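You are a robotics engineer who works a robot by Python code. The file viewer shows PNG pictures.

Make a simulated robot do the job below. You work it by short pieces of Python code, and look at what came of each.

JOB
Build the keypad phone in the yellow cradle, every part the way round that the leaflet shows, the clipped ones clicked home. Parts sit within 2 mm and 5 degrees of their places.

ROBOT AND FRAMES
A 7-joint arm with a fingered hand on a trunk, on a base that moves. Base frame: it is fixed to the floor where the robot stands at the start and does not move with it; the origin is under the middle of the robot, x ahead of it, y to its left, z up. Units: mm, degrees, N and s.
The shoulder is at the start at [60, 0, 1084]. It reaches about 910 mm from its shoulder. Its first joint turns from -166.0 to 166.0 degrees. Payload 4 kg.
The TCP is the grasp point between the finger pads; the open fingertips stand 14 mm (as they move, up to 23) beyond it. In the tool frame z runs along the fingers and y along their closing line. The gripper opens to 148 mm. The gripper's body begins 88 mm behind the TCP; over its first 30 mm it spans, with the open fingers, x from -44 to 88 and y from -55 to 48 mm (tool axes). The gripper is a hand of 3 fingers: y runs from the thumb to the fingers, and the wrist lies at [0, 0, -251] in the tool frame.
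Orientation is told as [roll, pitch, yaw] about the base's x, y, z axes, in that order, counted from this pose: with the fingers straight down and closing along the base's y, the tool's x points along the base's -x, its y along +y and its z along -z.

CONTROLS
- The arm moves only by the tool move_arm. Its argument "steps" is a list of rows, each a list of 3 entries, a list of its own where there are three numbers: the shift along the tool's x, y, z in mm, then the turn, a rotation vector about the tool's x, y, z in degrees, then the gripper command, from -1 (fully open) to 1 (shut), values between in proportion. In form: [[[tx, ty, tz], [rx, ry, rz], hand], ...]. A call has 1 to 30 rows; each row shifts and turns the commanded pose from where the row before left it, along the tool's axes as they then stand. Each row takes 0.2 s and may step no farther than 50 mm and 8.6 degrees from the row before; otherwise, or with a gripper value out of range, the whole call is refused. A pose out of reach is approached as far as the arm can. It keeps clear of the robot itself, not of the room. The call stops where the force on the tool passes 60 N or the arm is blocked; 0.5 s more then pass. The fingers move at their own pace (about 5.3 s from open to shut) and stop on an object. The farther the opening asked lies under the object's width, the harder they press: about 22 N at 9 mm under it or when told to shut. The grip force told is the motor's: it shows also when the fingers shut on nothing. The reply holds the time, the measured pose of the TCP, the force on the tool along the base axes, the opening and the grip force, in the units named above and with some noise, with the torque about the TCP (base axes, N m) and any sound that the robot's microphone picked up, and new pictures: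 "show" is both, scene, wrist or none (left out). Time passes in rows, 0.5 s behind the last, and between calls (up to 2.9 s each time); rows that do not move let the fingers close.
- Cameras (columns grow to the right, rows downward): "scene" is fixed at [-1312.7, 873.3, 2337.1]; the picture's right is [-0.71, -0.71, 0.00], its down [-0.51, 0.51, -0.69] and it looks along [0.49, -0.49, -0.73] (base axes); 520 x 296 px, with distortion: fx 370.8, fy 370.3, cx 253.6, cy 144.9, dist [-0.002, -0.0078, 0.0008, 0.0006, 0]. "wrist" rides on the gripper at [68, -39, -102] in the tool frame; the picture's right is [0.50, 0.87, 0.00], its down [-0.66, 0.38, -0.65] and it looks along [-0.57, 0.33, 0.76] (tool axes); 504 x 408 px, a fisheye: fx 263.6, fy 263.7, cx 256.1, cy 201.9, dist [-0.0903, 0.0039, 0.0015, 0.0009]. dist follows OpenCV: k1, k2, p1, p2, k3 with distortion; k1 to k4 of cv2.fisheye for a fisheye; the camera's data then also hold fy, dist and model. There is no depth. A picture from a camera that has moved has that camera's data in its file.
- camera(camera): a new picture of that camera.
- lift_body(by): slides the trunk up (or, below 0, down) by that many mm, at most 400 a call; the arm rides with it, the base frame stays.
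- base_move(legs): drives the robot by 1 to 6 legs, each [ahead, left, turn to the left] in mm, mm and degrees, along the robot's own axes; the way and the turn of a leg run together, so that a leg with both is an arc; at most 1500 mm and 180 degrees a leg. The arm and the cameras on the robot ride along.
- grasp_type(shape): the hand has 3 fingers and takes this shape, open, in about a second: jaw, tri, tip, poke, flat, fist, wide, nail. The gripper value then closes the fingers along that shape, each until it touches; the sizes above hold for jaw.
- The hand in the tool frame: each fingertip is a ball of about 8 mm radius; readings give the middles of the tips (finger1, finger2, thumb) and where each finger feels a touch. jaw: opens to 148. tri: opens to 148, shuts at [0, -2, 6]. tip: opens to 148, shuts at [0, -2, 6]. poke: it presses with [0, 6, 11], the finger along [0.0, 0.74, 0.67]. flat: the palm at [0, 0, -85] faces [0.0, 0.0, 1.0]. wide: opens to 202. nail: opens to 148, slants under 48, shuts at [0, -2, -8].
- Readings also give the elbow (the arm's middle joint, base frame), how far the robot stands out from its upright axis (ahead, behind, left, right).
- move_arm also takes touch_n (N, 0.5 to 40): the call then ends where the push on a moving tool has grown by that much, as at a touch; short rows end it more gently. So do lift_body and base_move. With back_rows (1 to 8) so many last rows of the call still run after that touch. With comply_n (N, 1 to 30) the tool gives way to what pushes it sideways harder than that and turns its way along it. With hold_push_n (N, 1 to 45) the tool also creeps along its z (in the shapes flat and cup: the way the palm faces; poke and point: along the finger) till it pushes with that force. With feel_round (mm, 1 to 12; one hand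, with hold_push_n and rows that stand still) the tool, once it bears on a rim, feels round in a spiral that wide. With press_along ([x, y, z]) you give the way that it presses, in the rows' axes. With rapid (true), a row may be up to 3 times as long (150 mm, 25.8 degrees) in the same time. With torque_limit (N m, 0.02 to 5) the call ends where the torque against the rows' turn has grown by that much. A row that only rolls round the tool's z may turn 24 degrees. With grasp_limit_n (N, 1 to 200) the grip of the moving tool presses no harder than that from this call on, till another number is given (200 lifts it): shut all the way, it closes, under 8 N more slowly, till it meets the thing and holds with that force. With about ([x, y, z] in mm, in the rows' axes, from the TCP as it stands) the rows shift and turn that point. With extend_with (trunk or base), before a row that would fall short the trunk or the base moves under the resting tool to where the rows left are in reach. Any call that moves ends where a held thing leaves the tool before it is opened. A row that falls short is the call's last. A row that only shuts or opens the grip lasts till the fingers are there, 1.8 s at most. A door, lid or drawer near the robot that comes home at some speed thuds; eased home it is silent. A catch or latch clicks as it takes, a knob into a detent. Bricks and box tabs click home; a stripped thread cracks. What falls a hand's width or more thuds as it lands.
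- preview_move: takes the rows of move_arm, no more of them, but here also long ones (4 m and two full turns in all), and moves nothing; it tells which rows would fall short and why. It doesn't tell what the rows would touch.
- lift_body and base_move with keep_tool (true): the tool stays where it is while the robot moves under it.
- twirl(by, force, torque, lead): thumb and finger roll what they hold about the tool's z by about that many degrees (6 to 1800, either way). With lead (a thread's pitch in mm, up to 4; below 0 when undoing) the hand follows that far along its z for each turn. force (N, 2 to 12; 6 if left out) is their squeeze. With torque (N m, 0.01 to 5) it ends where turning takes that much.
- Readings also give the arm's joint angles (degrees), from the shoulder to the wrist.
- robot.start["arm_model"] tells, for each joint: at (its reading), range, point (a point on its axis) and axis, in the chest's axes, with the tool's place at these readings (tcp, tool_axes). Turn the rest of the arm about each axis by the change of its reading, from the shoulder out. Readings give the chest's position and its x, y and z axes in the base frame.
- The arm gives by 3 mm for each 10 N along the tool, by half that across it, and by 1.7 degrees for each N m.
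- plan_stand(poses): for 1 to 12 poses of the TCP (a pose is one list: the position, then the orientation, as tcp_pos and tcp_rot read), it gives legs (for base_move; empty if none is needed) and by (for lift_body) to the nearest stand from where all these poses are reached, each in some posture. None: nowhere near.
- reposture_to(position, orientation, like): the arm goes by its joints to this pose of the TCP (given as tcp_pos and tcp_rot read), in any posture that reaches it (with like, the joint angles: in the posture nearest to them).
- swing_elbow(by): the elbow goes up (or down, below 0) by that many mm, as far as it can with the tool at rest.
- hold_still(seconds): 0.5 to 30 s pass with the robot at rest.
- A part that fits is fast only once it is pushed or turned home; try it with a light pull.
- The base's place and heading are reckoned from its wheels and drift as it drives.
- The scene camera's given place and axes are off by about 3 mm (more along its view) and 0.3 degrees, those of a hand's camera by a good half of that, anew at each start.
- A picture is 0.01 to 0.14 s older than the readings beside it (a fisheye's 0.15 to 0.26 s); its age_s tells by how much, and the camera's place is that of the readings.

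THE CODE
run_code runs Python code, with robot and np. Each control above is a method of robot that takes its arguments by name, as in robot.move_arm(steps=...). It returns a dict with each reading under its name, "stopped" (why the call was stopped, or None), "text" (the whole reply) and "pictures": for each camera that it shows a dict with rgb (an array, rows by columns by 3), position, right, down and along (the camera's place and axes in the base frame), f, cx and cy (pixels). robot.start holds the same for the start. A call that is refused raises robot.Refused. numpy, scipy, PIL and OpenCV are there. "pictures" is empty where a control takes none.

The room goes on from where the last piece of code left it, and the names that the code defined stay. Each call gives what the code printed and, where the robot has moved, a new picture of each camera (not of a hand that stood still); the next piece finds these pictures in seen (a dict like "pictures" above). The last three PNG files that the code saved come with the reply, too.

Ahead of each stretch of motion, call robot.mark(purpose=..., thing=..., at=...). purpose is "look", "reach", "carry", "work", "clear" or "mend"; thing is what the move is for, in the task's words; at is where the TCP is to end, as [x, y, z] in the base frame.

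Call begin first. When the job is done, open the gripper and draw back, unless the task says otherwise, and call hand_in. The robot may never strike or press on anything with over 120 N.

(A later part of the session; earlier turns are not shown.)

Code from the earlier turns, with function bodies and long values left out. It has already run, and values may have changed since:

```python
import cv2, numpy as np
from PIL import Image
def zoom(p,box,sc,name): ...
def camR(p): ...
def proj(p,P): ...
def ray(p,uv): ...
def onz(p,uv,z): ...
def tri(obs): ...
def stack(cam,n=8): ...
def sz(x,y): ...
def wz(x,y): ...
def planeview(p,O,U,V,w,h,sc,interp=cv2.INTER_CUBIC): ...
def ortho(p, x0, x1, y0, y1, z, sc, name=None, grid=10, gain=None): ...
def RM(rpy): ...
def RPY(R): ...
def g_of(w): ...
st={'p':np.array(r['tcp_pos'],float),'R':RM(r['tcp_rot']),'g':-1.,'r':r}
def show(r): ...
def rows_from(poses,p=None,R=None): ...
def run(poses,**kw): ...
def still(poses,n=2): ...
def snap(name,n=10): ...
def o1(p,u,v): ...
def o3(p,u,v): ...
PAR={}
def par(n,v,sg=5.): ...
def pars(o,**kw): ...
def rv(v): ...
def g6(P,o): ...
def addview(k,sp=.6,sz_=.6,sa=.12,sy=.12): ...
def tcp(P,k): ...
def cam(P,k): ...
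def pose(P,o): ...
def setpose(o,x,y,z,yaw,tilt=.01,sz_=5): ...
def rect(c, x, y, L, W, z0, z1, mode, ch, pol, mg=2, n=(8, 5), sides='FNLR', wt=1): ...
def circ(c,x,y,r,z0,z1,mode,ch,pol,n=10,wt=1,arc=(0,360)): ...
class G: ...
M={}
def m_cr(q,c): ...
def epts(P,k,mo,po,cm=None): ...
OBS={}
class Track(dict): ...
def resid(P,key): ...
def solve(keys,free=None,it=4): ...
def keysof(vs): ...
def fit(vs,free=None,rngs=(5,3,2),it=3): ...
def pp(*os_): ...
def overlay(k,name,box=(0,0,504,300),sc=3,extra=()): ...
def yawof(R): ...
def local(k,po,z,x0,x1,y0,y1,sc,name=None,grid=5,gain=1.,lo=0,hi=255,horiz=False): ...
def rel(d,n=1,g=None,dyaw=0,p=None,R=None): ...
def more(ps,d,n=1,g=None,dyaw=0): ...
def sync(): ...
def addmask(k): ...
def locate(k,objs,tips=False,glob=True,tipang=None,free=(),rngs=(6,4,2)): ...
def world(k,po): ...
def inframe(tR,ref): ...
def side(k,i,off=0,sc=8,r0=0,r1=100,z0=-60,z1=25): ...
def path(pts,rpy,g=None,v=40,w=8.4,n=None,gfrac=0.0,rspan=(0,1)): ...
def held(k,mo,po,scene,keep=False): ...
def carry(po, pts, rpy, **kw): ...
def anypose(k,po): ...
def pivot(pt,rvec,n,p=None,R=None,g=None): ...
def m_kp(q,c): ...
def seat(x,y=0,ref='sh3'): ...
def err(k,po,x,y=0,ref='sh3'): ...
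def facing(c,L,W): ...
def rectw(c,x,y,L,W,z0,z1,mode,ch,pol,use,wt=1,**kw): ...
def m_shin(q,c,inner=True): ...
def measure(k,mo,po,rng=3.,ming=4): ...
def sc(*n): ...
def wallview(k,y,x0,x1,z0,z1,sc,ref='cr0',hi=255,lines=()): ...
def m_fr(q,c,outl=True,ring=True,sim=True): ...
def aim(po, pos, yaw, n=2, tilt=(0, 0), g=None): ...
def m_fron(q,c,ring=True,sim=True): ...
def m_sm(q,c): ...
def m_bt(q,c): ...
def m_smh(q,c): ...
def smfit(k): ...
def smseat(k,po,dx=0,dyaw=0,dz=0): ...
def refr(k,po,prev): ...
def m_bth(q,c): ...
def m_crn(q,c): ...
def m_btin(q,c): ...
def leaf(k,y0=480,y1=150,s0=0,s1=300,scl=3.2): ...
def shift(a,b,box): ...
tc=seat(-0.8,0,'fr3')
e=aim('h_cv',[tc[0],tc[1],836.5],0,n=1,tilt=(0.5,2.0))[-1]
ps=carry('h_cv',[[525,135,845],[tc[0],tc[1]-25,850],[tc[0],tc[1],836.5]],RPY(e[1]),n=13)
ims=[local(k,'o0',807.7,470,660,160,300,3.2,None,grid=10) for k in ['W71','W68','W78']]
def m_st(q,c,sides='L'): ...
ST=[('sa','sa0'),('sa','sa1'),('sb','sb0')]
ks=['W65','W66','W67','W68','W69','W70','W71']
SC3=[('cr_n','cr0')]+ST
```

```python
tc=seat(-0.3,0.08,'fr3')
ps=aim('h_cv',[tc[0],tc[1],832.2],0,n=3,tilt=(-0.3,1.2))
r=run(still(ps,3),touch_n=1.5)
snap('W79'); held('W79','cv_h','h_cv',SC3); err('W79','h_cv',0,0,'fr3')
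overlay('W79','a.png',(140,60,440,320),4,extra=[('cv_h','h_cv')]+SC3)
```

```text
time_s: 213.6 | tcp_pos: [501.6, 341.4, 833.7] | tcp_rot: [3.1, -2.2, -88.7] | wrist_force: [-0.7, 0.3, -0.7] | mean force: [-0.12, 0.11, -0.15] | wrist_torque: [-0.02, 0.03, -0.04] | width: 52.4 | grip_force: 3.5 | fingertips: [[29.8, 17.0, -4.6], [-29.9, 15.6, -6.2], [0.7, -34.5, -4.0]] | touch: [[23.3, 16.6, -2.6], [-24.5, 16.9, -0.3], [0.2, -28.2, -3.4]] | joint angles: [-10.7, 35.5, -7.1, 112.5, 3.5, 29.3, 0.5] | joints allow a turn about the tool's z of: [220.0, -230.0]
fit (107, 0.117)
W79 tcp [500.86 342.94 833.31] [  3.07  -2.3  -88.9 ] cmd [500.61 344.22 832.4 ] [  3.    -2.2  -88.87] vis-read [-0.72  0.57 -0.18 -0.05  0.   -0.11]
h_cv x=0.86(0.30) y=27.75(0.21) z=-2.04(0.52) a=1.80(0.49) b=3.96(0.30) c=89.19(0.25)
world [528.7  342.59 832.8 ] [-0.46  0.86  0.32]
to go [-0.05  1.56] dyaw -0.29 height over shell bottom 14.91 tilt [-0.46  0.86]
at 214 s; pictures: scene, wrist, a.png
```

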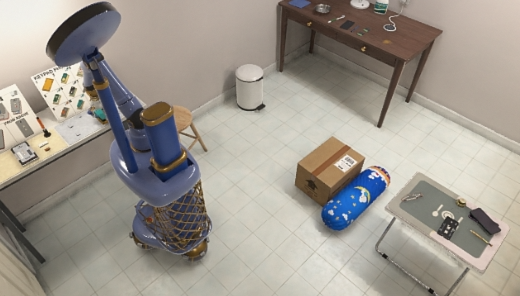

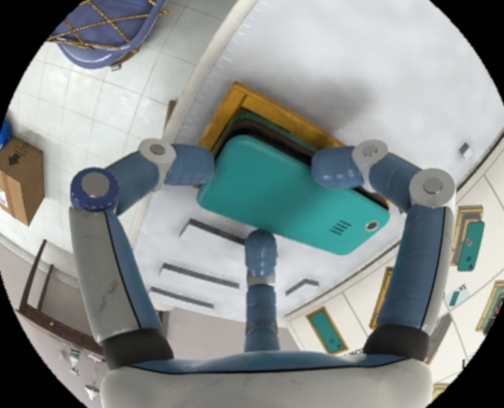

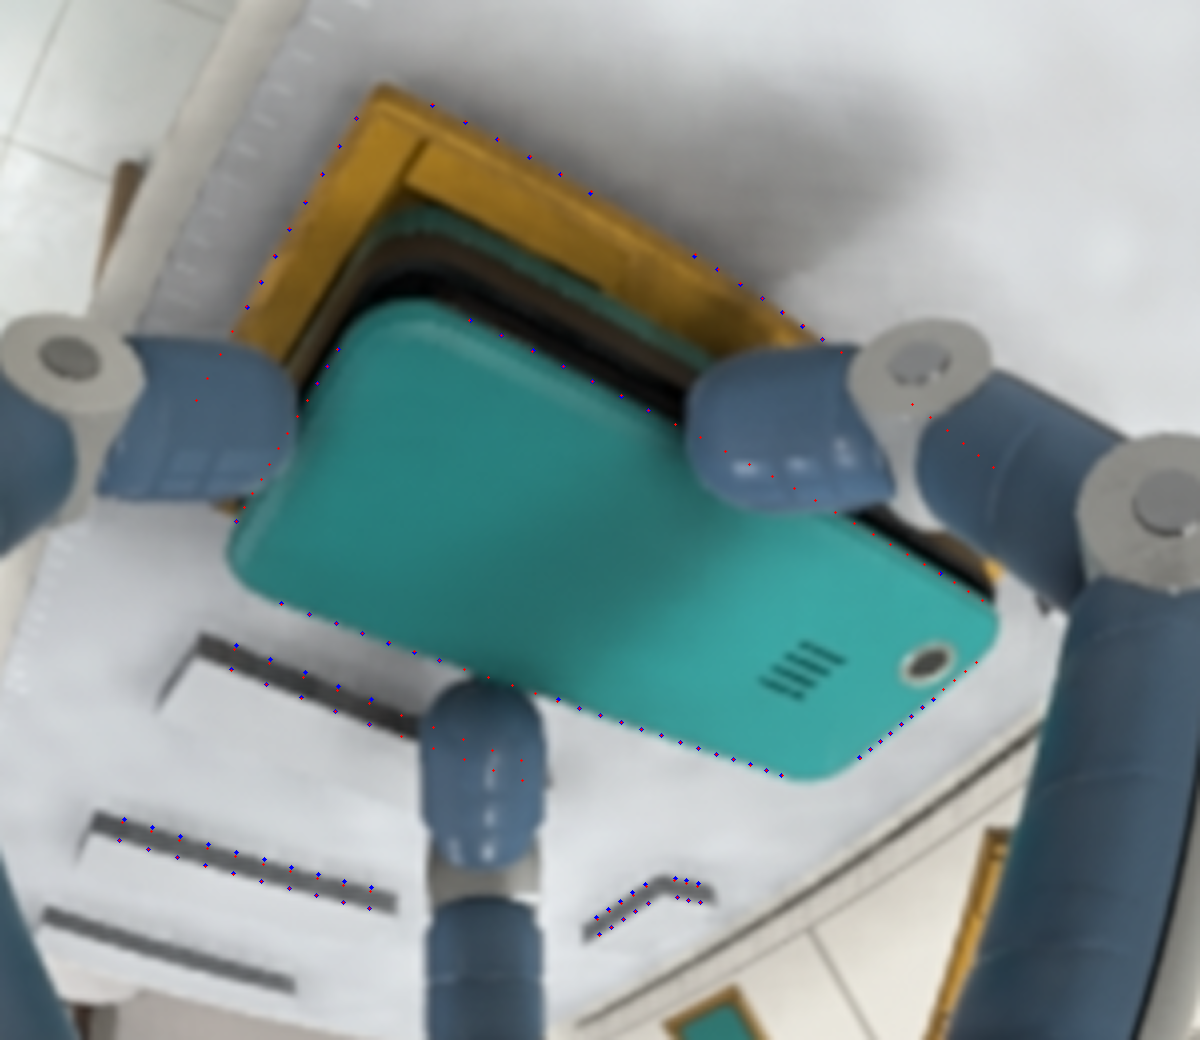

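```python
ps=rel([-0.2,1.55,-1.6],2,dyaw=-0.35)
r=run(still(ps,3),touch_n=1.5)
snap('W80'); held('W80','cv_h','h_cv',SC3); err('W80','h_cv',0,0,'fr3')
overlay('W80','a.png',(140,60,440,320),4,extra=[('cv_h','h_cv')]+SC3)
```

```text
time_s: 215.1 | tcp_pos: [499.2, 343.2, 831.2] | tcp_rot: [3.1, -2.1, -89.4] | wrist_force: [-1.3, -0.3, -0.5] | mean force: [0.16, 0.01, -0.38] | wrist_torque: [-0.04, 0.0, 0.01] | width: 52.3 | grip_force: 2.8 | fingertips: [[30.4, 15.9, -5.0], [-29.4, 16.0, -5.7], [0.2, -34.6, -3.4]] | touch: [[24.2, 16.5, -2.8], [-23.6, 17.1, -0.1], [0.6, -27.7, -3.4]] | joint angles: [-11.0, 35.7, -7.3, 112.6, 3.6, 29.1, 1.0] | joints allow a turn about the tool's z of: [220.0, -230.0]
fit (106, 0.116)
W80 tcp [500.47 343.96 831.59] [  3.07  -2.32 -89.4 ] cmd [500.66 344.49 831.71] [  3.07  -2.3  -89.25] vis-read [ 0.52  0.17 -0.13 -0.08 -0.02 -0.06]
h_cv x=-0.13(0.30) y=27.41(0.20) z=-1.37(0.51) a=1.55(0.49) b=4.10(0.29) c=89.64(0.25)
world [527.91 344.38 831.69] [-0.75  1.01  0.25]
to go [ 0.73 -0.23] dyaw -0.23 height over shell bottom 13.80 tilt [-0.75  1.01]
at 215 s; pictures: scene, wrist, a.png
```

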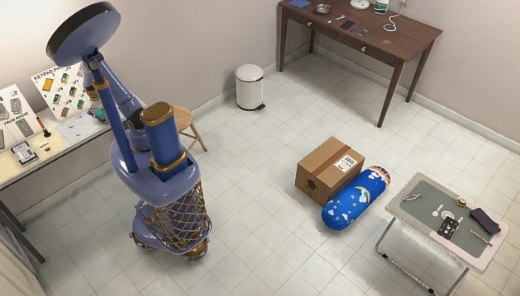

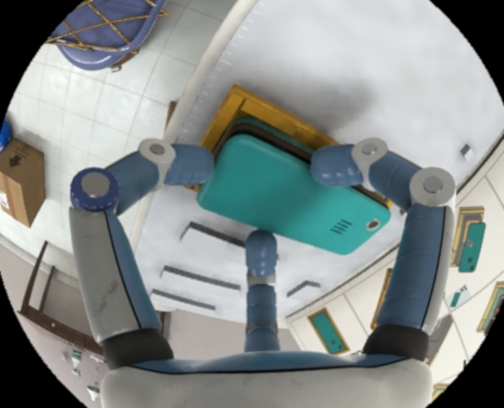

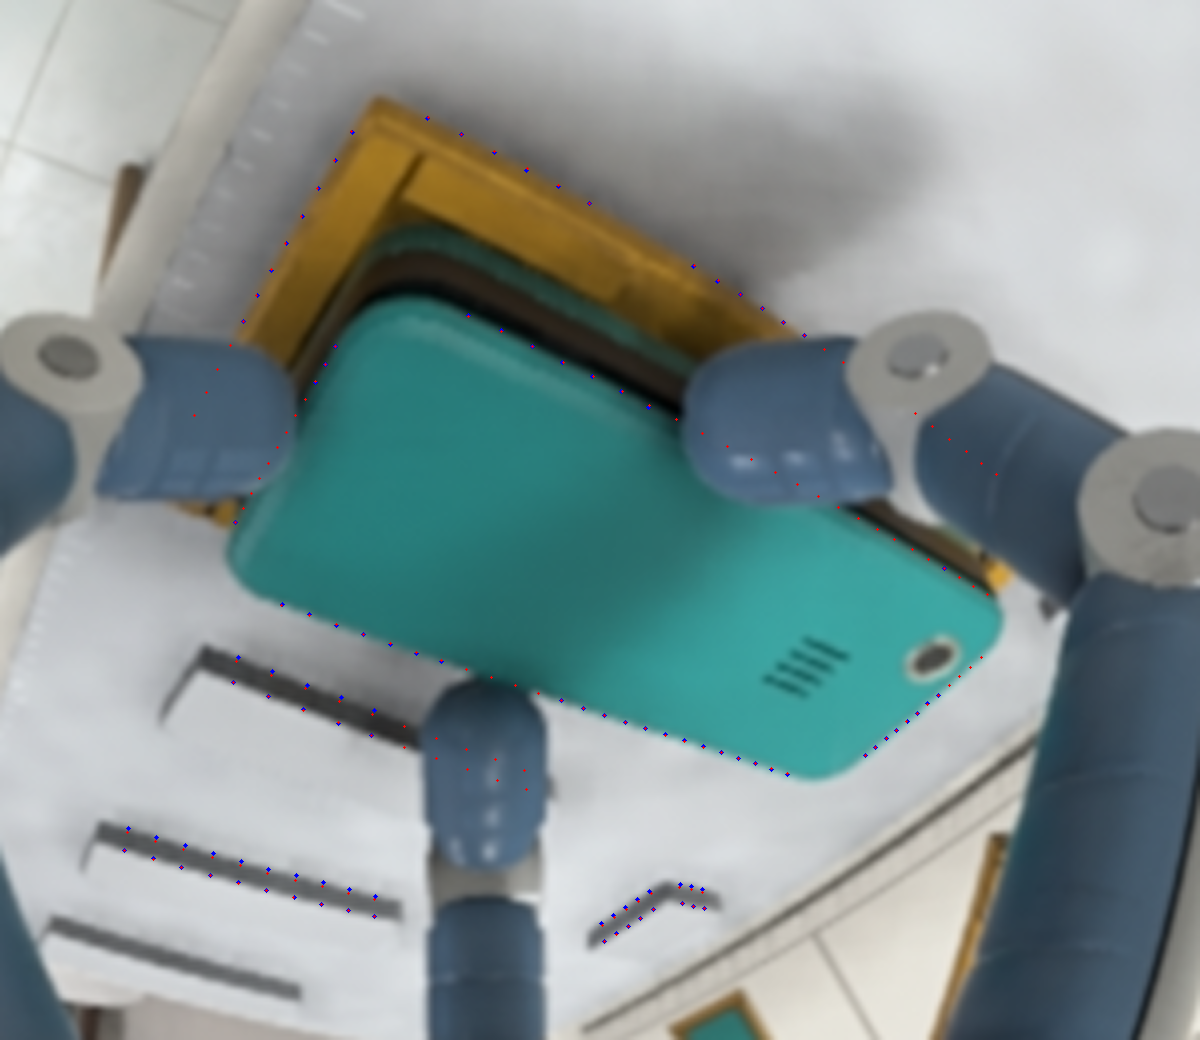

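```python
ps=rel([0.35,0.05,-0.6],1,dyaw=-0.2); ps=more(ps,[0,0,-3.6],6)
r=run(still(ps,2),touch_n=1.5)
r=robot.hold_still(seconds=0.5); st['r']=r; show(r)
snap('W81'); held('W81','cv_h','h_cv',SC3); err('W81','h_cv',0,0,'fr3')
overlay('W81','a.png',(140,60,440,320),4,extra=[('cv_h','h_cv')]+SC3)
```

```text
time_s: 216.5 | tcp_pos: [500.6, 343.0, 830.8] | tcp_rot: [3.1, -2.1, -89.4] | wrist_force: [0.2, 0.6, 0.6] | wrist_torque: [0.03, -0.05, -0.02] | width: 51.7 | grip_force: 2.5 | fingertips: [[29.8, 16.9, -5.8], [-29.4, 16.0, -5.7], [0.2, -34.2, -4.1]] | touch: [[24.0, 17.0, -1.0], [-25.2, 17.3, -0.2], [0.3, -28.0, -3.6]] | joint angles: [-10.9, 35.8, -7.2, 112.6, 3.7, 28.9, 1.0] | joints allow a turn about the tool's z of: [220.0, -230.0] | stopped in row 4: the force on the tool changed by as much as was asked; the commanded pose now lies on the row's line, as far along as the tool got
time_s: 217.0 | tcp_pos: [500.6, 343.0, 830.8] | tcp_rot: [3.1, -2.1, -89.4] | wrist_force: [0.2, 0.1, 1.9] | mean force: [0.49, 0.41, 0.59] | wrist_torque: [0.0, -0.05, -0.02] | width: 51.7 | grip_force: 2.6 | fingertips: [[29.8, 16.9, -5.8], [-29.4, 16.0, -5.7], [0.2, -34.2, -4.1]] | touch: [[24.0, 16.8, -1.2], [-24.0, 16.8, 0.7], [0.6, -28.3, -2.2]] | joint angles: [-10.9, 35.8, -7.2, 112.6, 3.7, 28.9, 1.0]
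fit (105, 0.134)
W81 tcp [500.56 344.12 830.57] [  3.11  -2.26 -89.39] cmd [500.6 343.  830.8] [  3.1  -2.1 -89.4] vis-read [ 0.4   0.28  0.13 -0.1  -0.04 -0.  ]
h_cv x=0.14(0.41) y=27.72(0.33) z=-1.53(0.78) a=1.49(0.80) b=3.71(0.42) c=89.53(0.41)
world [528.32 344.27 830.55] [-0.74  0.59  0.16]
to go [ 0.32 -0.11] dyaw -0.14 height over shell bottom 12.66 tilt [-0.74  0.59]
at 217 s; pictures: scene, wrist, a.png
```

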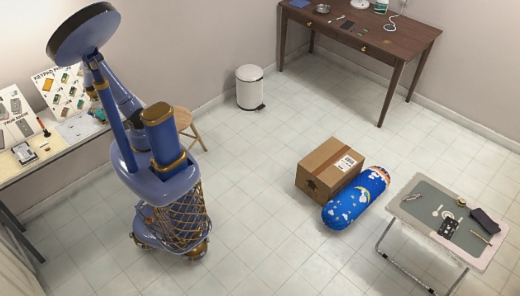

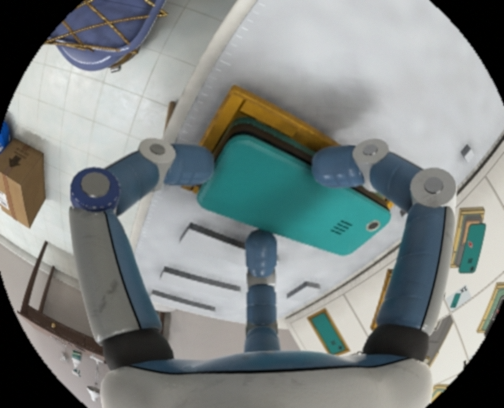

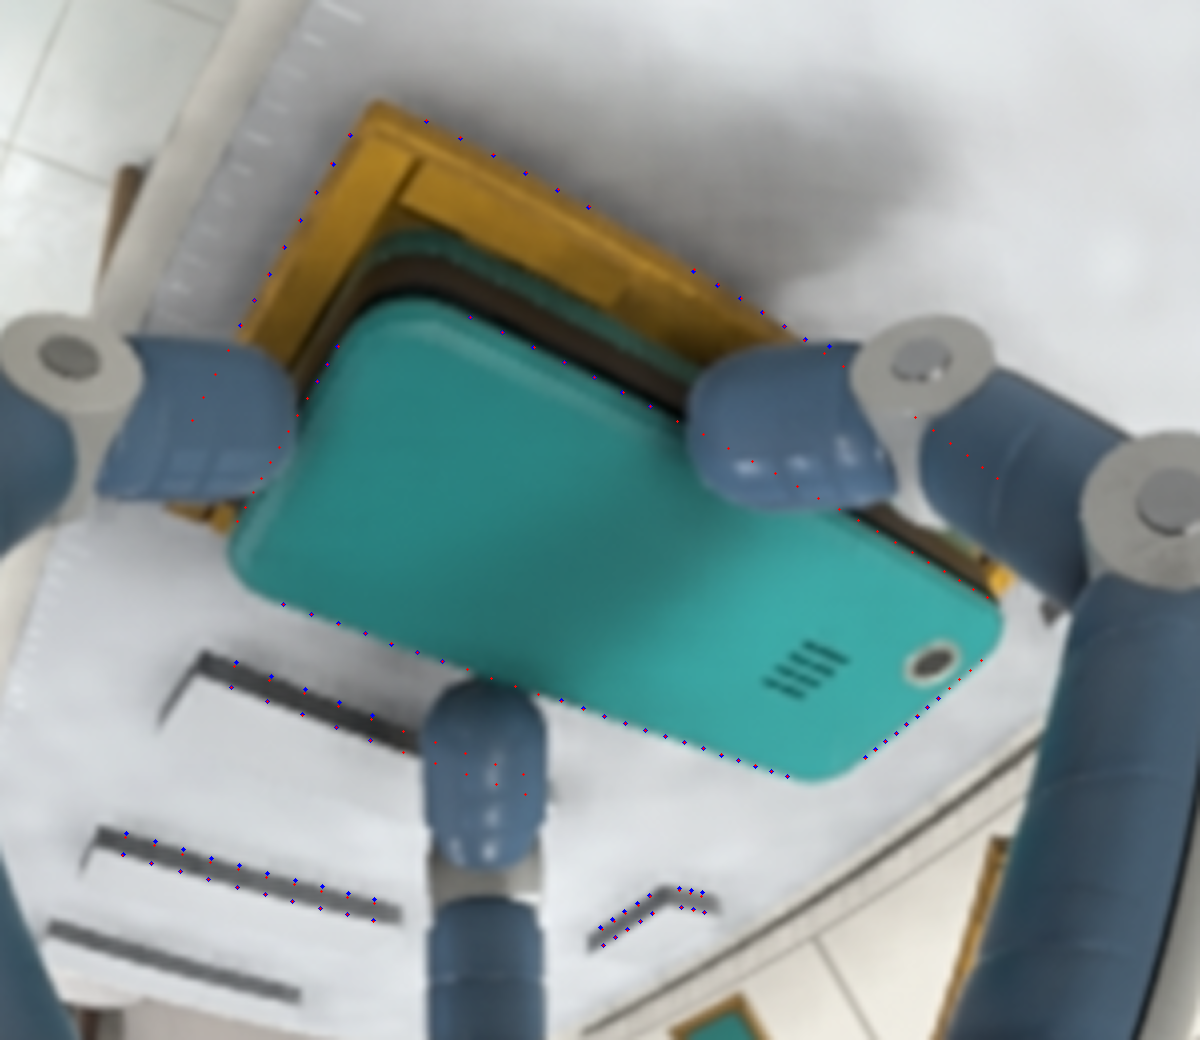

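```python
robot.mark(purpose='clear',thing='back cover',at=[500.5,344.1,845])
ps=rel([0,0,1.6],1,g=g_of(61)); ps=more(ps,[0,0,1.4],1); ps=more(ps,[0,0,0.5],1)
r=run(still(ps,3))
snap('W82')
t=seat(0,0,'fr3'); setpose('cv1',t[0],t[1],829,0,tilt=3)
locate('W82',SC3+[('cv_h','cv1')],glob=False,free={'cv1'}); pp('cv1'); print(inframe(pose(PAR,'cv1'),'fr3'))
overlay('W82','a.png',(140,60,440,320),4)
```

```text
time_s: 218.3 | tcp_pos: [500.7, 343.1, 833.0] | tcp_rot: [3.1, -2.1, -89.4] | wrist_force: [-0.2, -1.2, 1.4] | mean force: [0.38, 0.03, -0.14] | wrist_torque: [-0.04, -0.03, -0.01] | width: 60.9 | grip_force: 0.1 | fingertips: [[33.8, 18.7, -0.4], [-33.5, 18.7, 0.0], [-0.3, -38.4, -0.6]] | joint angles: [-11.0, 35.4, -7.3, 112.5, 3.6, 29.4, 1.0] | joints allow a turn about the tool's z of: [220.0, -230.0]
fit (117, 0.082)
W82 tcp [500.61 344.16 833.91] [  3.09  -2.27 -89.36] cmd [500.56 344.12 834.07] [  3.11  -2.26 -89.39] vis-read [ 0.08  0.39  0.12 -0.1  -0.04  0.07]
cv1 x=528.91(0.17) y=345.51(0.25) z=829.85(0.44) a=0.38(0.39) b=0.19(0.26) c=-0.49(0.19)
(array([ 0.22,  1.49, 11.95]), array([-0.22, -0.08, -0.52]))
at 218 s; pictures: scene, wrist, a.png
```

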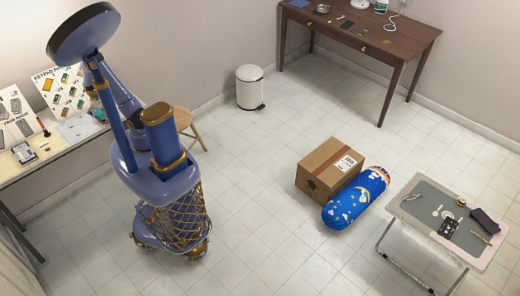

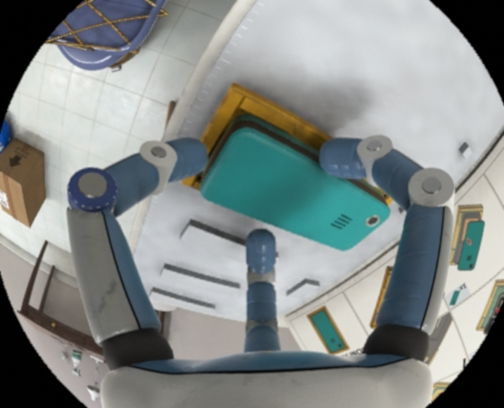

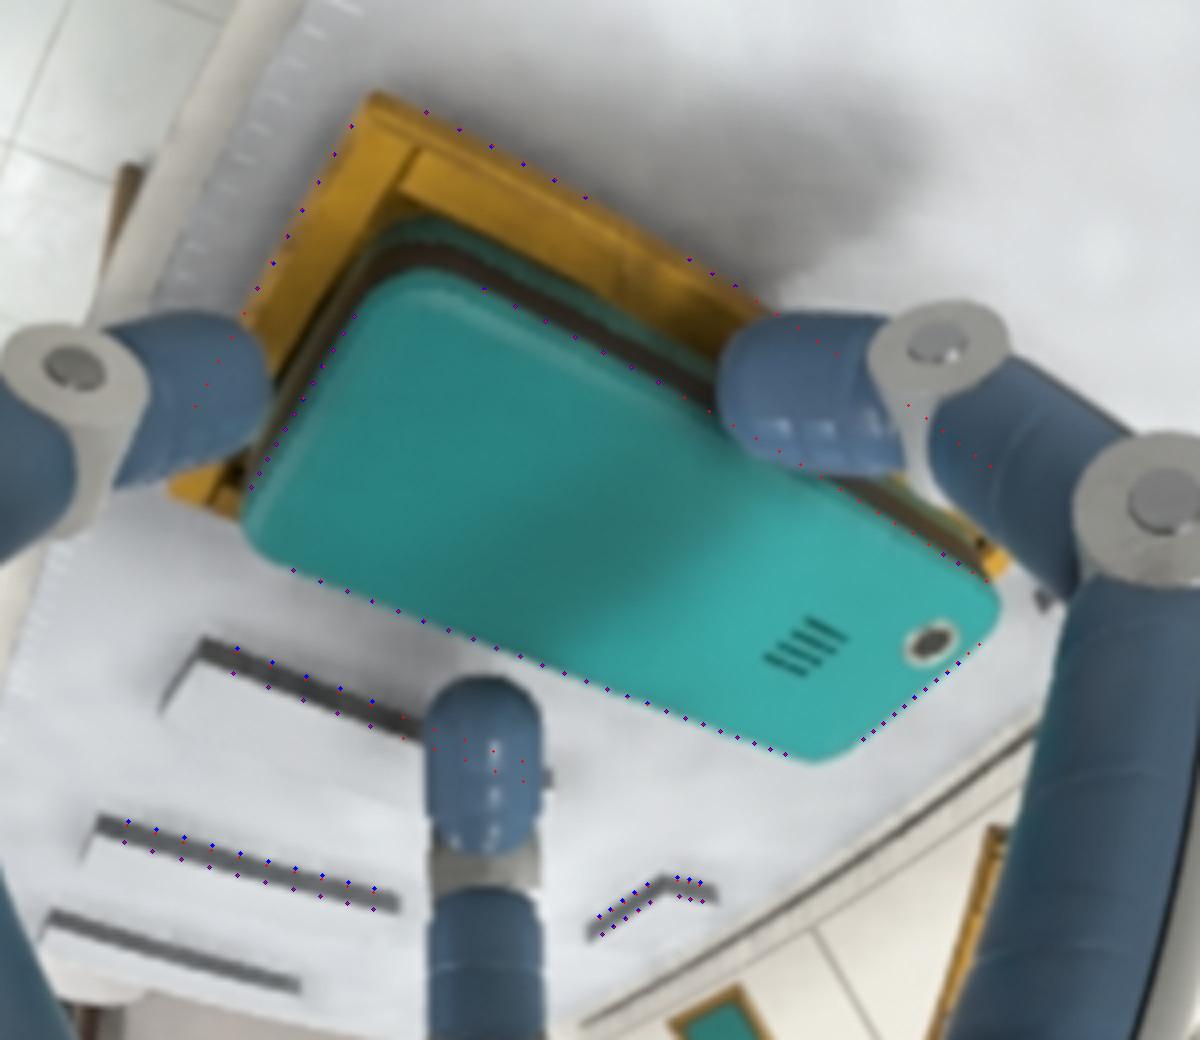

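```python
def m_seam(q,c):
    return rect(c,0,0,111.2,47.3,0,0,'top','GR',1,mg=10,n=(24,10),sides='LN')
M['fr_seam']=m_seam
for k in ['W41','W42','W69','W70','W79','W80','W81','W82']:
    pars('frx',x=528.6,y=344.2,z=(818.6,.01),a=(0,.01),b=(0,.01),c=0)
    o=OBS.get(k); OBS[k]=[('fr_seam','frx')]; fit([k],free={'frx'},rngs=(2,1.5)); print(k,end=' '); pp('frx')
    if o is None: OBS.pop(k)
    else: OBS[k]=o
def zz(k,box,s,lo,hi):
    x0,y0,x1,y1=box; f=cam(PAR,k)['f32'][y0:y1,x0:x1]
    return np.clip((cv2.resize(f,None,fx=s,fy=s,interpolation=cv2.INTER_CUBIC)-lo)/(hi-lo)*255,0,255).astype(np.uint8)
Image.fromarray(np.vstack([zz(k,(190,100,410,225),5,0,130) for k in ['W81','W82']])).save('a.png')
```

```text
fit (9, 0.073)
W41 frx x=528.61(5.00) y=343.96(0.27) z=818.60(0.01) a=0.00(0.01) b=0.00(0.01) c=0.46(0.46)
fit (18, 0.025)
W42 frx x=528.60(5.00) y=343.86(0.06) z=818.60(0.01) a=0.00(0.01) b=-0.00(0.01) c=-0.06(0.16)
fit (13, 0.043)
W69 frx x=528.60(5.00) y=343.83(0.11) z=818.60(0.01) a=0.00(0.01) b=-0.00(0.01) c=-0.14(0.26)
fit (13, 0.022)
W70 frx x=528.60(5.00) y=343.90(0.11) z=818.60(0.01) a=0.00(0.01) b=-0.00(0.01) c=-0.20(0.26)
fit (8, 0.02)
W79 frx x=528.60(5.00) y=343.90(0.29) z=818.60(0.01) a=0.00(0.01) b=-0.00(0.01) c=-0.14(0.52)
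fit (8, 0.026)
W80 frx x=528.60(5.00) y=343.66(0.32) z=818.60(0.01) a=0.00(0.01) b=-0.00(0.01) c=-0.03(0.57)
fit (8, 0.032)
W81 frx x=528.60(5.00) y=343.77(0.30) z=818.60(0.01) a=0.00(0.01) b=0.00(0.01) c=0.21(0.53)
fit (9, 0.047)
W82 frx x=528.60(5.00) y=343.97(0.27) z=818.60(0.01) a=0.00(0.01) b=-0.00(0.01) c=-0.04(0.49)
at 218 s; pictures: a.png
```

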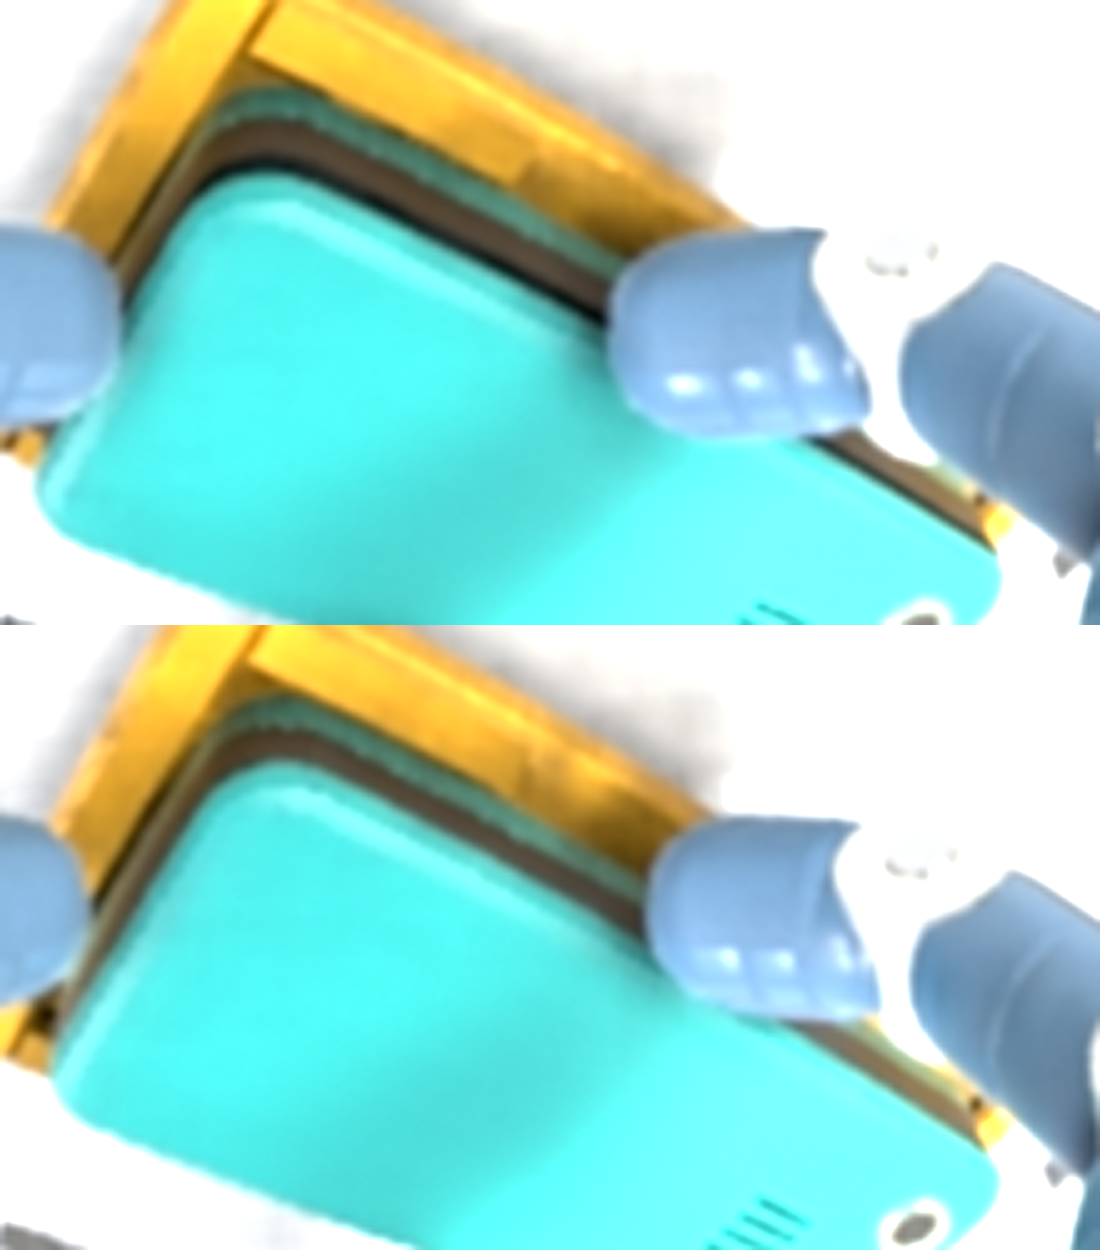

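```python
robot.mark(purpose='mend',thing='back cover',at=[500.7,344.0,829.5])
ps=rel([0.1,-0.1,-3.0],1); ps=more(ps,[0.1,-0.1,-1.5],2,g=g_of(56))
r=run(still(ps,3),grasp_limit_n=2)
snap('W83')
setpose('cv2',PAR['cv1.x'],PAR['cv1.y']-.8,829.3,0,tilt=3)
locate('W83',SC3+[('cv_h','cv2')],glob=False,free={'cv2'}); pp('cv2'); print(inframe(pose(PAR,'cv2'),'fr3'))
Image.fromarray(np.vstack([zz(k,(190,100,410,225),5,0,130) for k in ['W82','W83']])).save('a.png')
```

```text
time_s: 219.8 | tcp_pos: [499.2, 342.3, 828.4] | tcp_rot: [3.1, -2.2, -89.4] | wrist_force: [0.1, 0.0, -1.0] | mean force: [0.64, 0.55, 0.26] | wrist_torque: [-0.02, 0.02, 0.0] | width: 56.5 | grip_force: 0.2 | fingertips: [[32.4, 18.0, -2.6], [-30.4, 18.3, -2.7], [-0.2, -34.2, -3.3]] | joint angles: [-10.8, 35.9, -7.2, 112.6, 3.7, 28.8, 0.9] | joints allow a turn about the tool's z of: [220.0, -230.0]
fit (103, 0.106)
W83 tcp [500.29 343.54 829.29] [  3.07  -2.36 -89.38] cmd [500.81 343.96 829.41] [  3.09  -2.27 -89.36] vis-read [ 0.36  0.98  0.39 -0.07  0.01  0.06]
cv2 x=528.28(0.23) y=344.55(0.32) z=829.76(0.53) a=0.51(0.45) b=0.60(0.29) c=1.08(0.23)
(array([-0.41,  0.52, 11.86]), array([-0.1 ,  0.36,  1.05]))
at 220 s; pictures: scene, wrist, a.png
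```

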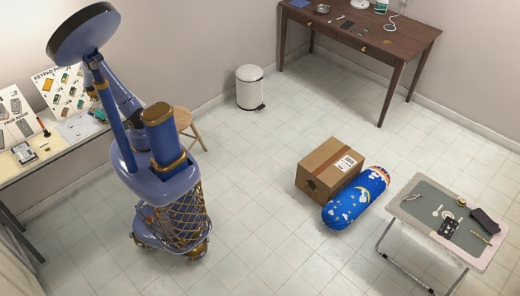

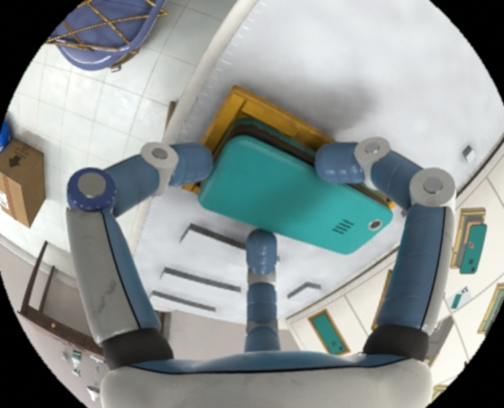

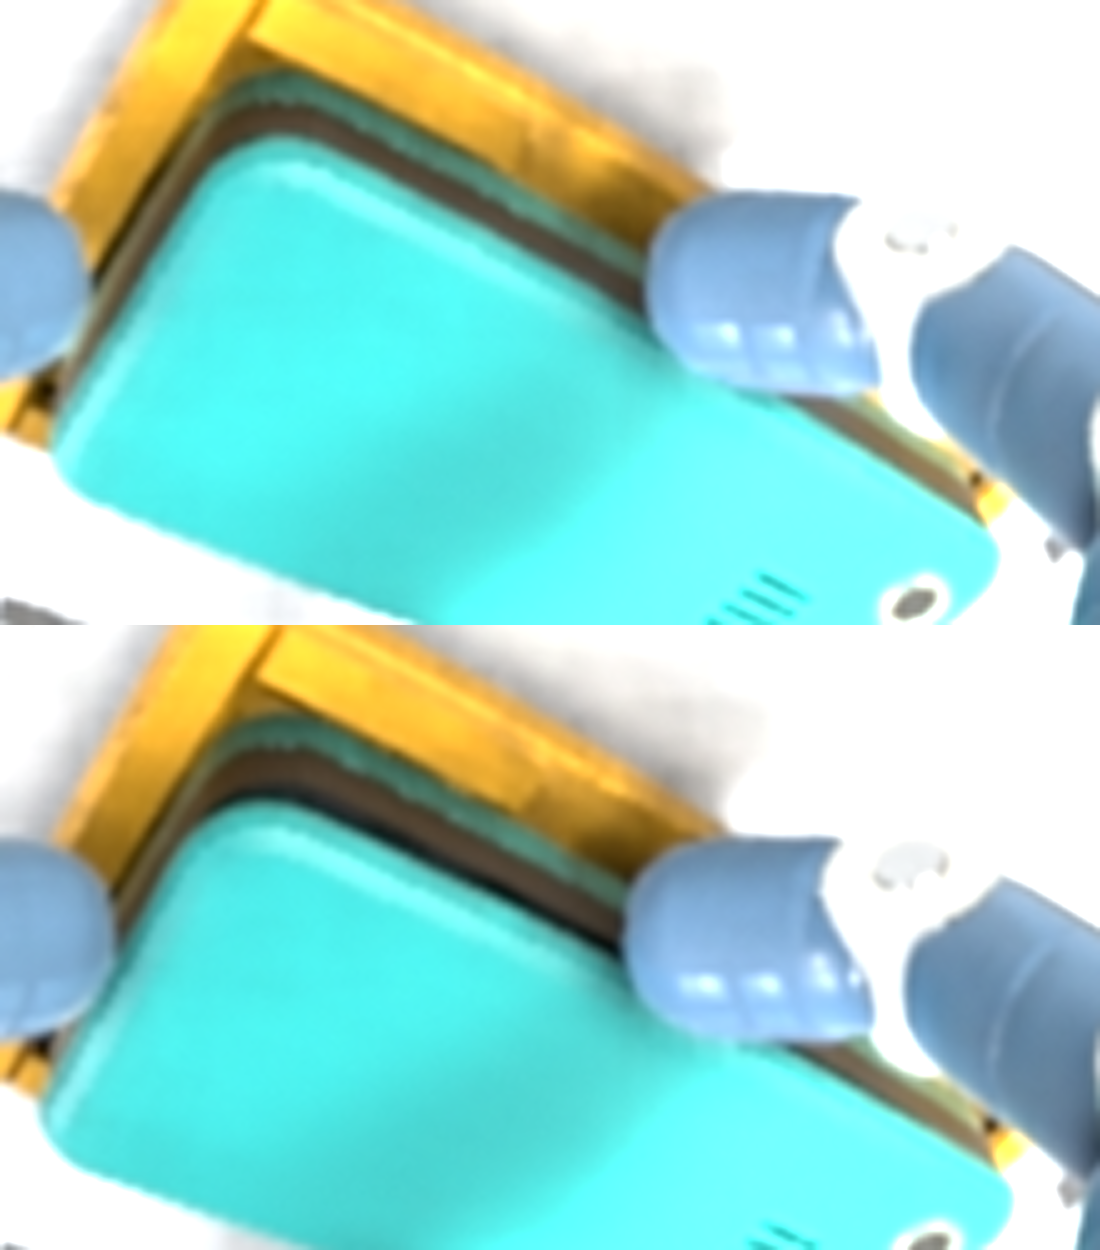

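```python
c=pose(PAR,'cv2')[0]
robot.mark(purpose='work',thing='back cover',at=[float(c[0]),float(c[1]),830.5])
ps=rel([0,0.3,2],1,g=g_of(60)); ps=more(ps,[0,0,5],1); ps=more(ps,[0,0,7],1)
p0,R0_,g0=st['p'],st['R'],st['g']; st['p'],st['g']=ps[-1][0],ps[-1][2]
ps2=path([[502,344,851],[c[0],c[1],851],[c[0],c[1],838]],[0,0,-89],g=g_of(18),n=9)
st['p'],st['R'],st['g']=p0,R0_,g0
r=run(still(ps+ps2,3),grasp_limit_n=200)
snap('W84')
setpose('cv3',PAR['cv2.x'],PAR['cv2.y'],829.7,1,tilt=3)
locate('W84',SC3+[('cv_h','cv3')],glob=False,free={'cv3'}); pp('cv3'); print(inframe(pose(PAR,'cv3'),'fr3'))
overlay('W84','a.png',(110,30,410,290),4)
```

```text
time_s: 222.9 | tcp_pos: [529.3, 344.4, 838.8] | tcp_rot: [-0.2, 0.1, -89.0] | wrist_force: [0.0, -0.8, -0.7] | mean force: [0.15, 0.01, -0.21] | wrist_torque: [-0.03, -0.01, 0.01] | width: 18.1 | grip_force: 0.1 | fingertips: [[13.8, 7.6, -8.1], [-16.0, 9.4, -7.6], [-0.2, -16.5, -7.6]] | joint angles: [-7.4, 39.3, -5.1, 102.8, 5.3, 38.2, -2.0] | joints allow a turn about the tool's z of: [220.0, -220.0]
fit (108, 0.107)
W84 tcp [528.25 345.05 838.4 ] [ -0.18   0.01 -89.06] cmd [528.28 344.55 838.  ] [  0.   0. -89.] vis-read [-0.98  0.83 -0.72 -0.01 -0.01 -0.03]
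cv3 x=528.58(0.15) y=344.19(0.28) z=828.98(0.65) a=-0.51(0.44) b=-0.21(0.75) c=-1.31(0.29)
(array([-0.11,  0.15, 11.09]), array([-1.11, -0.48, -1.33]))
at 223 s; pictures: scene, wrist, a.png
```

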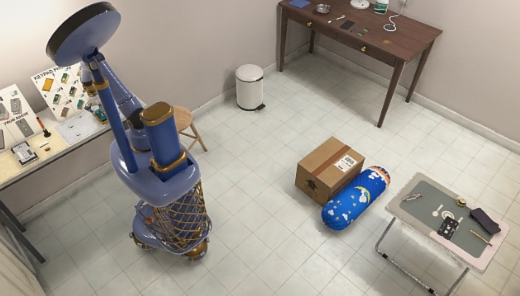

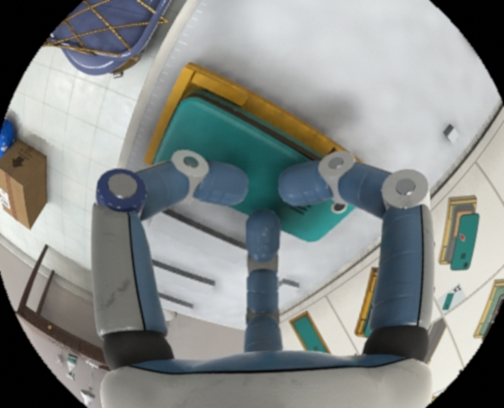

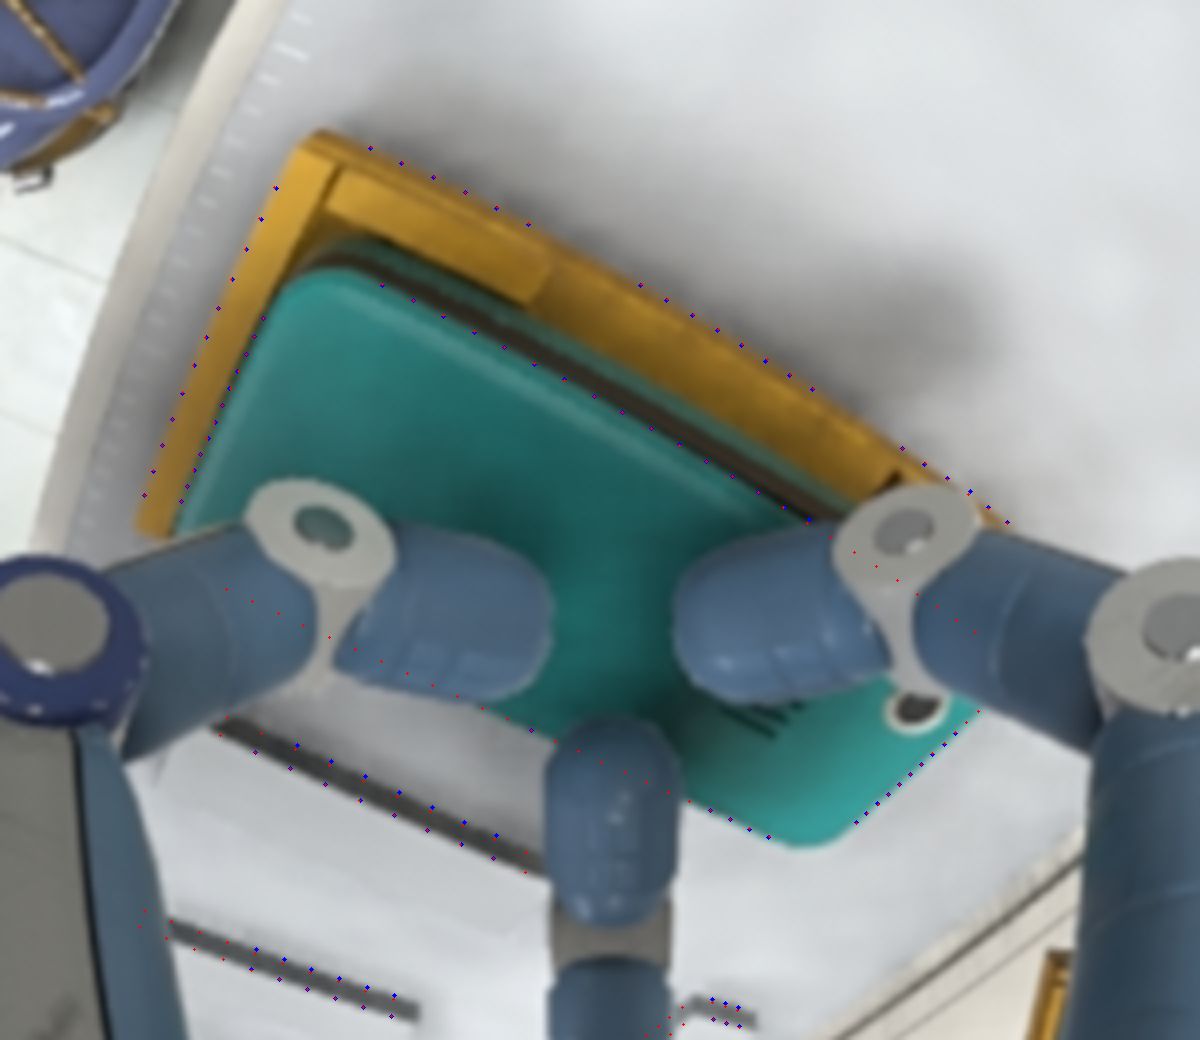

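```python
for z in (828.0,829.0,829.7):
    pars('cvx',x=528.6,y=344.4,z=(z,.01),a=(0.3,.01),b=(0.2,.01),c=-.5)
    o=OBS['W84']; OBS['W84']=[('cv_h','cvx')]; fit(['W84'],free={'cvx'},rngs=(3,2)); pp('cvx'); OBS['W84']=o
k='W84'
pars('frx',x=528.6,y=344.2,z=(818.6,.01),a=(0,.01),b=(0,.01),c=0)
o=OBS.get(k); OBS[k]=[('fr_seam','frx')]; fit([k],free={'frx'},rngs=(2,1.5)); pp('frx'); OBS[k]=o
Image.fromarray(zz('W84',(140,60,370,250),5,0,130)).save('a.png')
Image.fromarray(np.vstack([wallview(k,23.65,-60,60,808,838,9,ref='fr3',hi=130) for k in ['W69','W82','W83','W84']])).save('b.png')
```

```text
fit (43, 0.192)
cvx x=528.62(0.06) y=343.82(0.07) z=828.00(0.01) a=0.30(0.01) b=0.20(0.01) c=-1.70(0.15)
fit (43, 0.136)
cvx x=528.69(0.06) y=344.24(0.06) z=829.00(0.01) a=0.30(0.01) b=0.20(0.01) c=-1.65(0.13)
fit (43, 0.095)
cvx x=528.61(0.06) y=344.56(0.06) z=829.70(0.01) a=0.30(0.01) b=0.20(0.01) c=-1.54(0.12)
fit (18, 0.024)
frx x=528.60(5.00) y=343.70(0.06) z=818.60(0.01) a=0.00(0.01) b=-0.00(0.01) c=-0.12(0.16)
at 223 s; pictures: a.png, b.png
```

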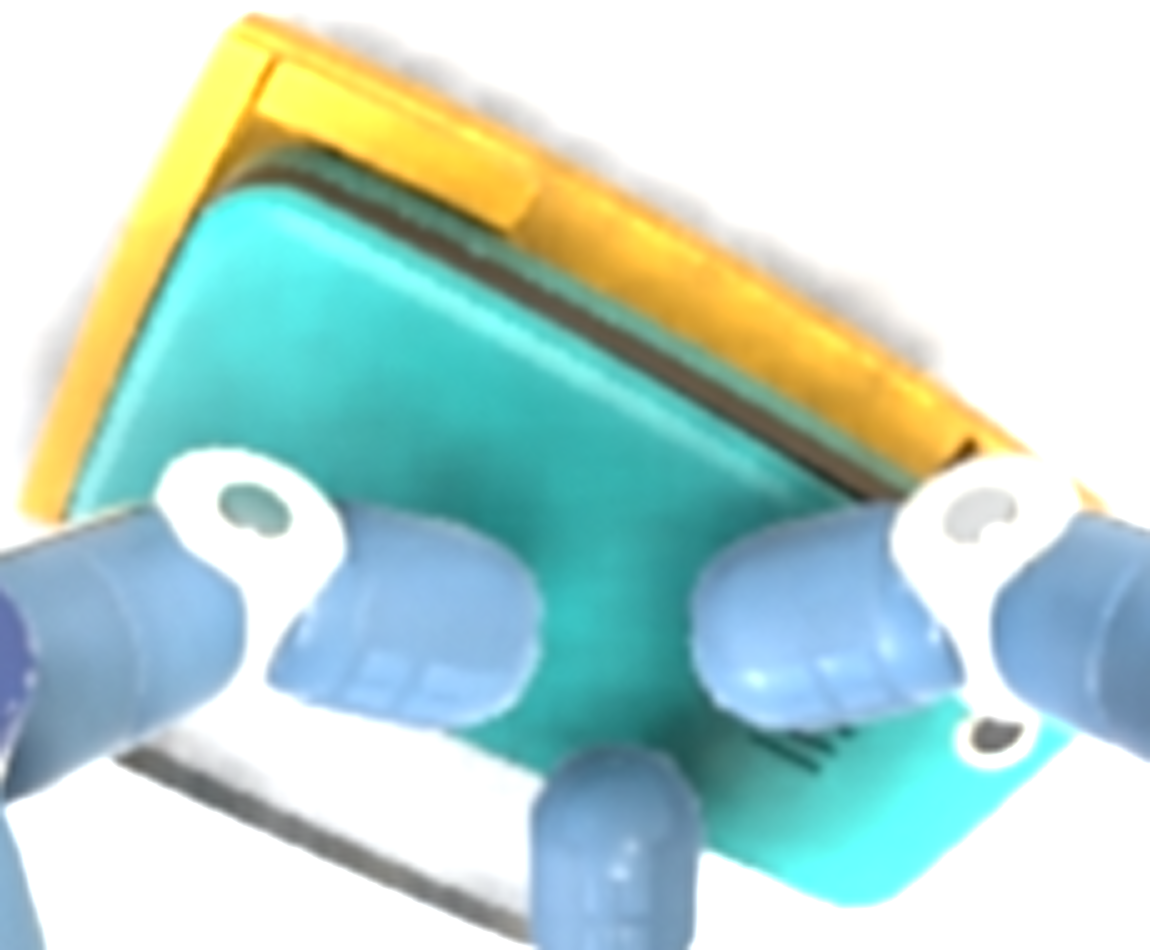

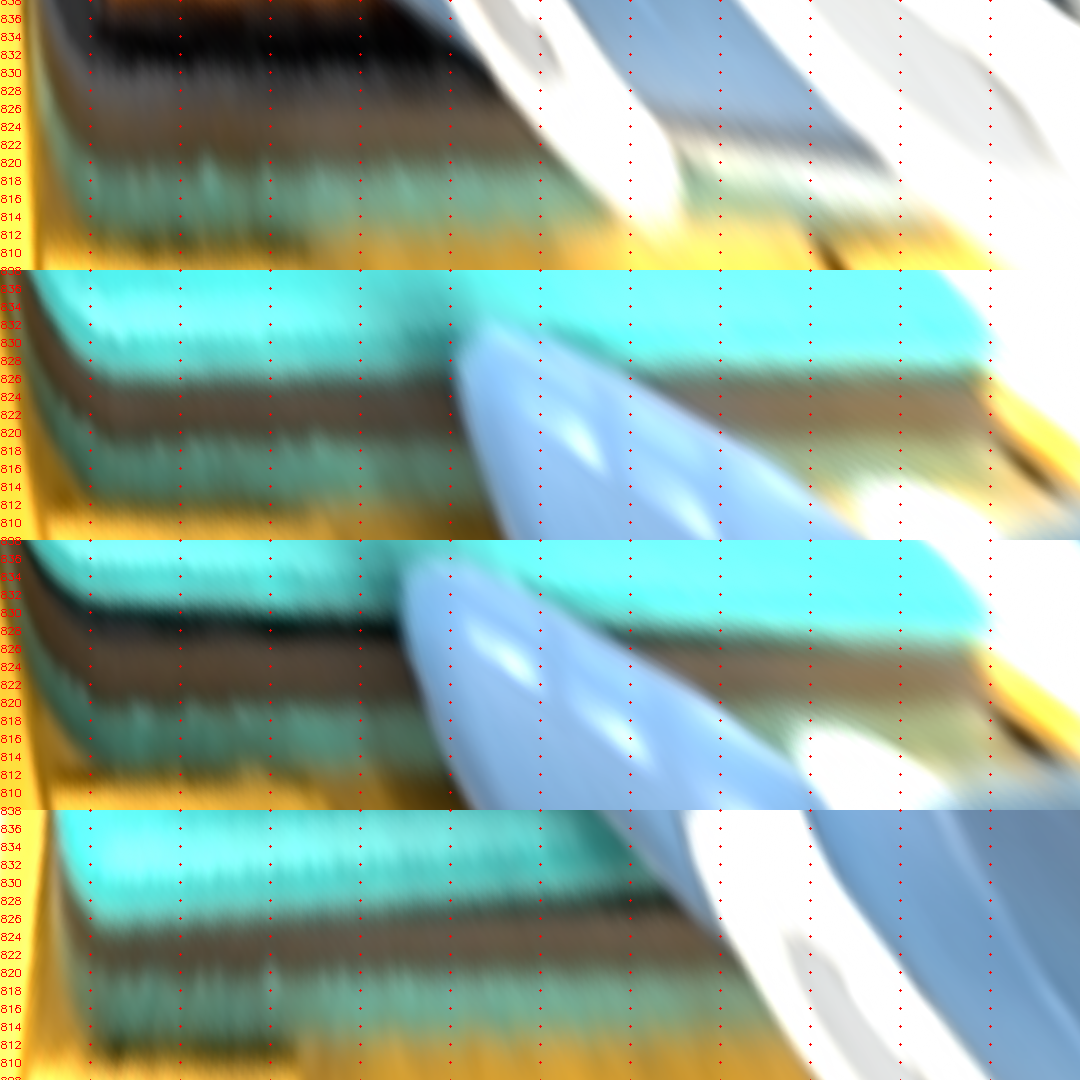

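```python
ps=rel([0.2,-0.3,-4],2); ps=more(ps,[0,0,-4],6)
r=run(ps,touch_n=2)
r=robot.hold_still(seconds=0.5); st['r']=r; show(r)
def look_cv(k,nm,prev):
    snap(k); setpose(nm,PAR[prev+'.x'],PAR[prev+'.y'],PAR[prev+'.z'],PAR[prev+'.c'],tilt=.7,sz_=2)
    locate(k,SC3+[('cv_h',nm)],glob=False,free={nm}); pp(nm); print('in frame',inframe(pose(PAR,nm),'fr3'))
    pars('frx',x=528.6,y=344.2,z=(818.6,.01),a=(0,.01),b=(0,.01),c=0)
    o=OBS.get(k); OBS[k]=[('fr_seam','frx')]; fit([k],free={'frx'},rngs=(2,1.5)); pp('frx'); OBS[k]=o
    Image.fromarray(zz(k,(140,60,370,250),5,0,160)).save('a.png')
look_cv('W85','cv4','cv3')
Image.fromarray(np.vstack([wallview(k,23.65,-60,60,808,838,9,ref='fr3',hi=130) for k in ['W84','W85']])).save('b.png')
```

```text
time_s: 225.2 | tcp_pos: [529.3, 343.9, 832.5] | tcp_rot: [-0.2, 0.1, -89.0] | wrist_force: [0.1, -0.1, 1.3] | wrist_torque: [-0.01, 0.03, 0.0] | width: 18.5 | grip_force: 0.0 | fingertips: [[13.8, 7.6, -8.1], [-16.0, 9.4, -7.6], [-0.2, -16.5, -7.6]] | touch: [[15.1, 7.3, -0.2], [-14.6, 8.5, 0.3], -] | joint angles: [-7.2, 40.1, -4.9, 102.8, 5.4, 37.4, -2.1] | joints allow a turn about the tool's z of: [220.0, -220.0] | stopped in row 8: the force on the tool changed by as much as was asked; the commanded pose now lies on the row's line, as far along as the tool got
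time_s: 225.7 | tcp_pos: [529.3, 343.9, 832.5] | tcp_rot: [-0.2, 0.1, -89.0] | wrist_force: [0.4, -0.5, 1.7] | mean force: [-0.1, 0.18, 1.23] | wrist_torque: [0.01, -0.01, -0.03] | width: 18.6 | grip_force: 0.0 | fingertips: [[15.1, 8.3, -8.0], [-16.0, 9.4, -7.6], [-0.2, -16.5, -7.6]] | touch: [-, [-14.5, 8.6, -0.3], -] | joint angles: [-7.2, 40.1, -4.9, 102.8, 5.4, 37.4, -2.1]
fit (106, 0.098)
W85 tcp [528.5  344.32 831.67] [ -0.18  -0.   -89.07] cmd [529.3 343.9 832.5] [ -0.2   0.1 -89. ] vis-read [-0.66 -0.09 -0.19 -0.07 -0.02 -0.04]
cv4 x=528.65(0.11) y=344.54(0.19) z=828.97(0.40) a=-0.18(0.32) b=0.37(0.41) c=-1.31(0.22)
in frame (array([-0.04,  0.5 , 11.08]), array([-0.78,  0.1 , -1.34]))
fit (17, 0.04)
frx x=528.61(5.00) y=343.74(0.07) z=818.60(0.01) a=0.00(0.01) b=-0.00(0.01) c=-0.07(0.17)
at 226 s; pictures: scene, wrist, a.png, b.png
```

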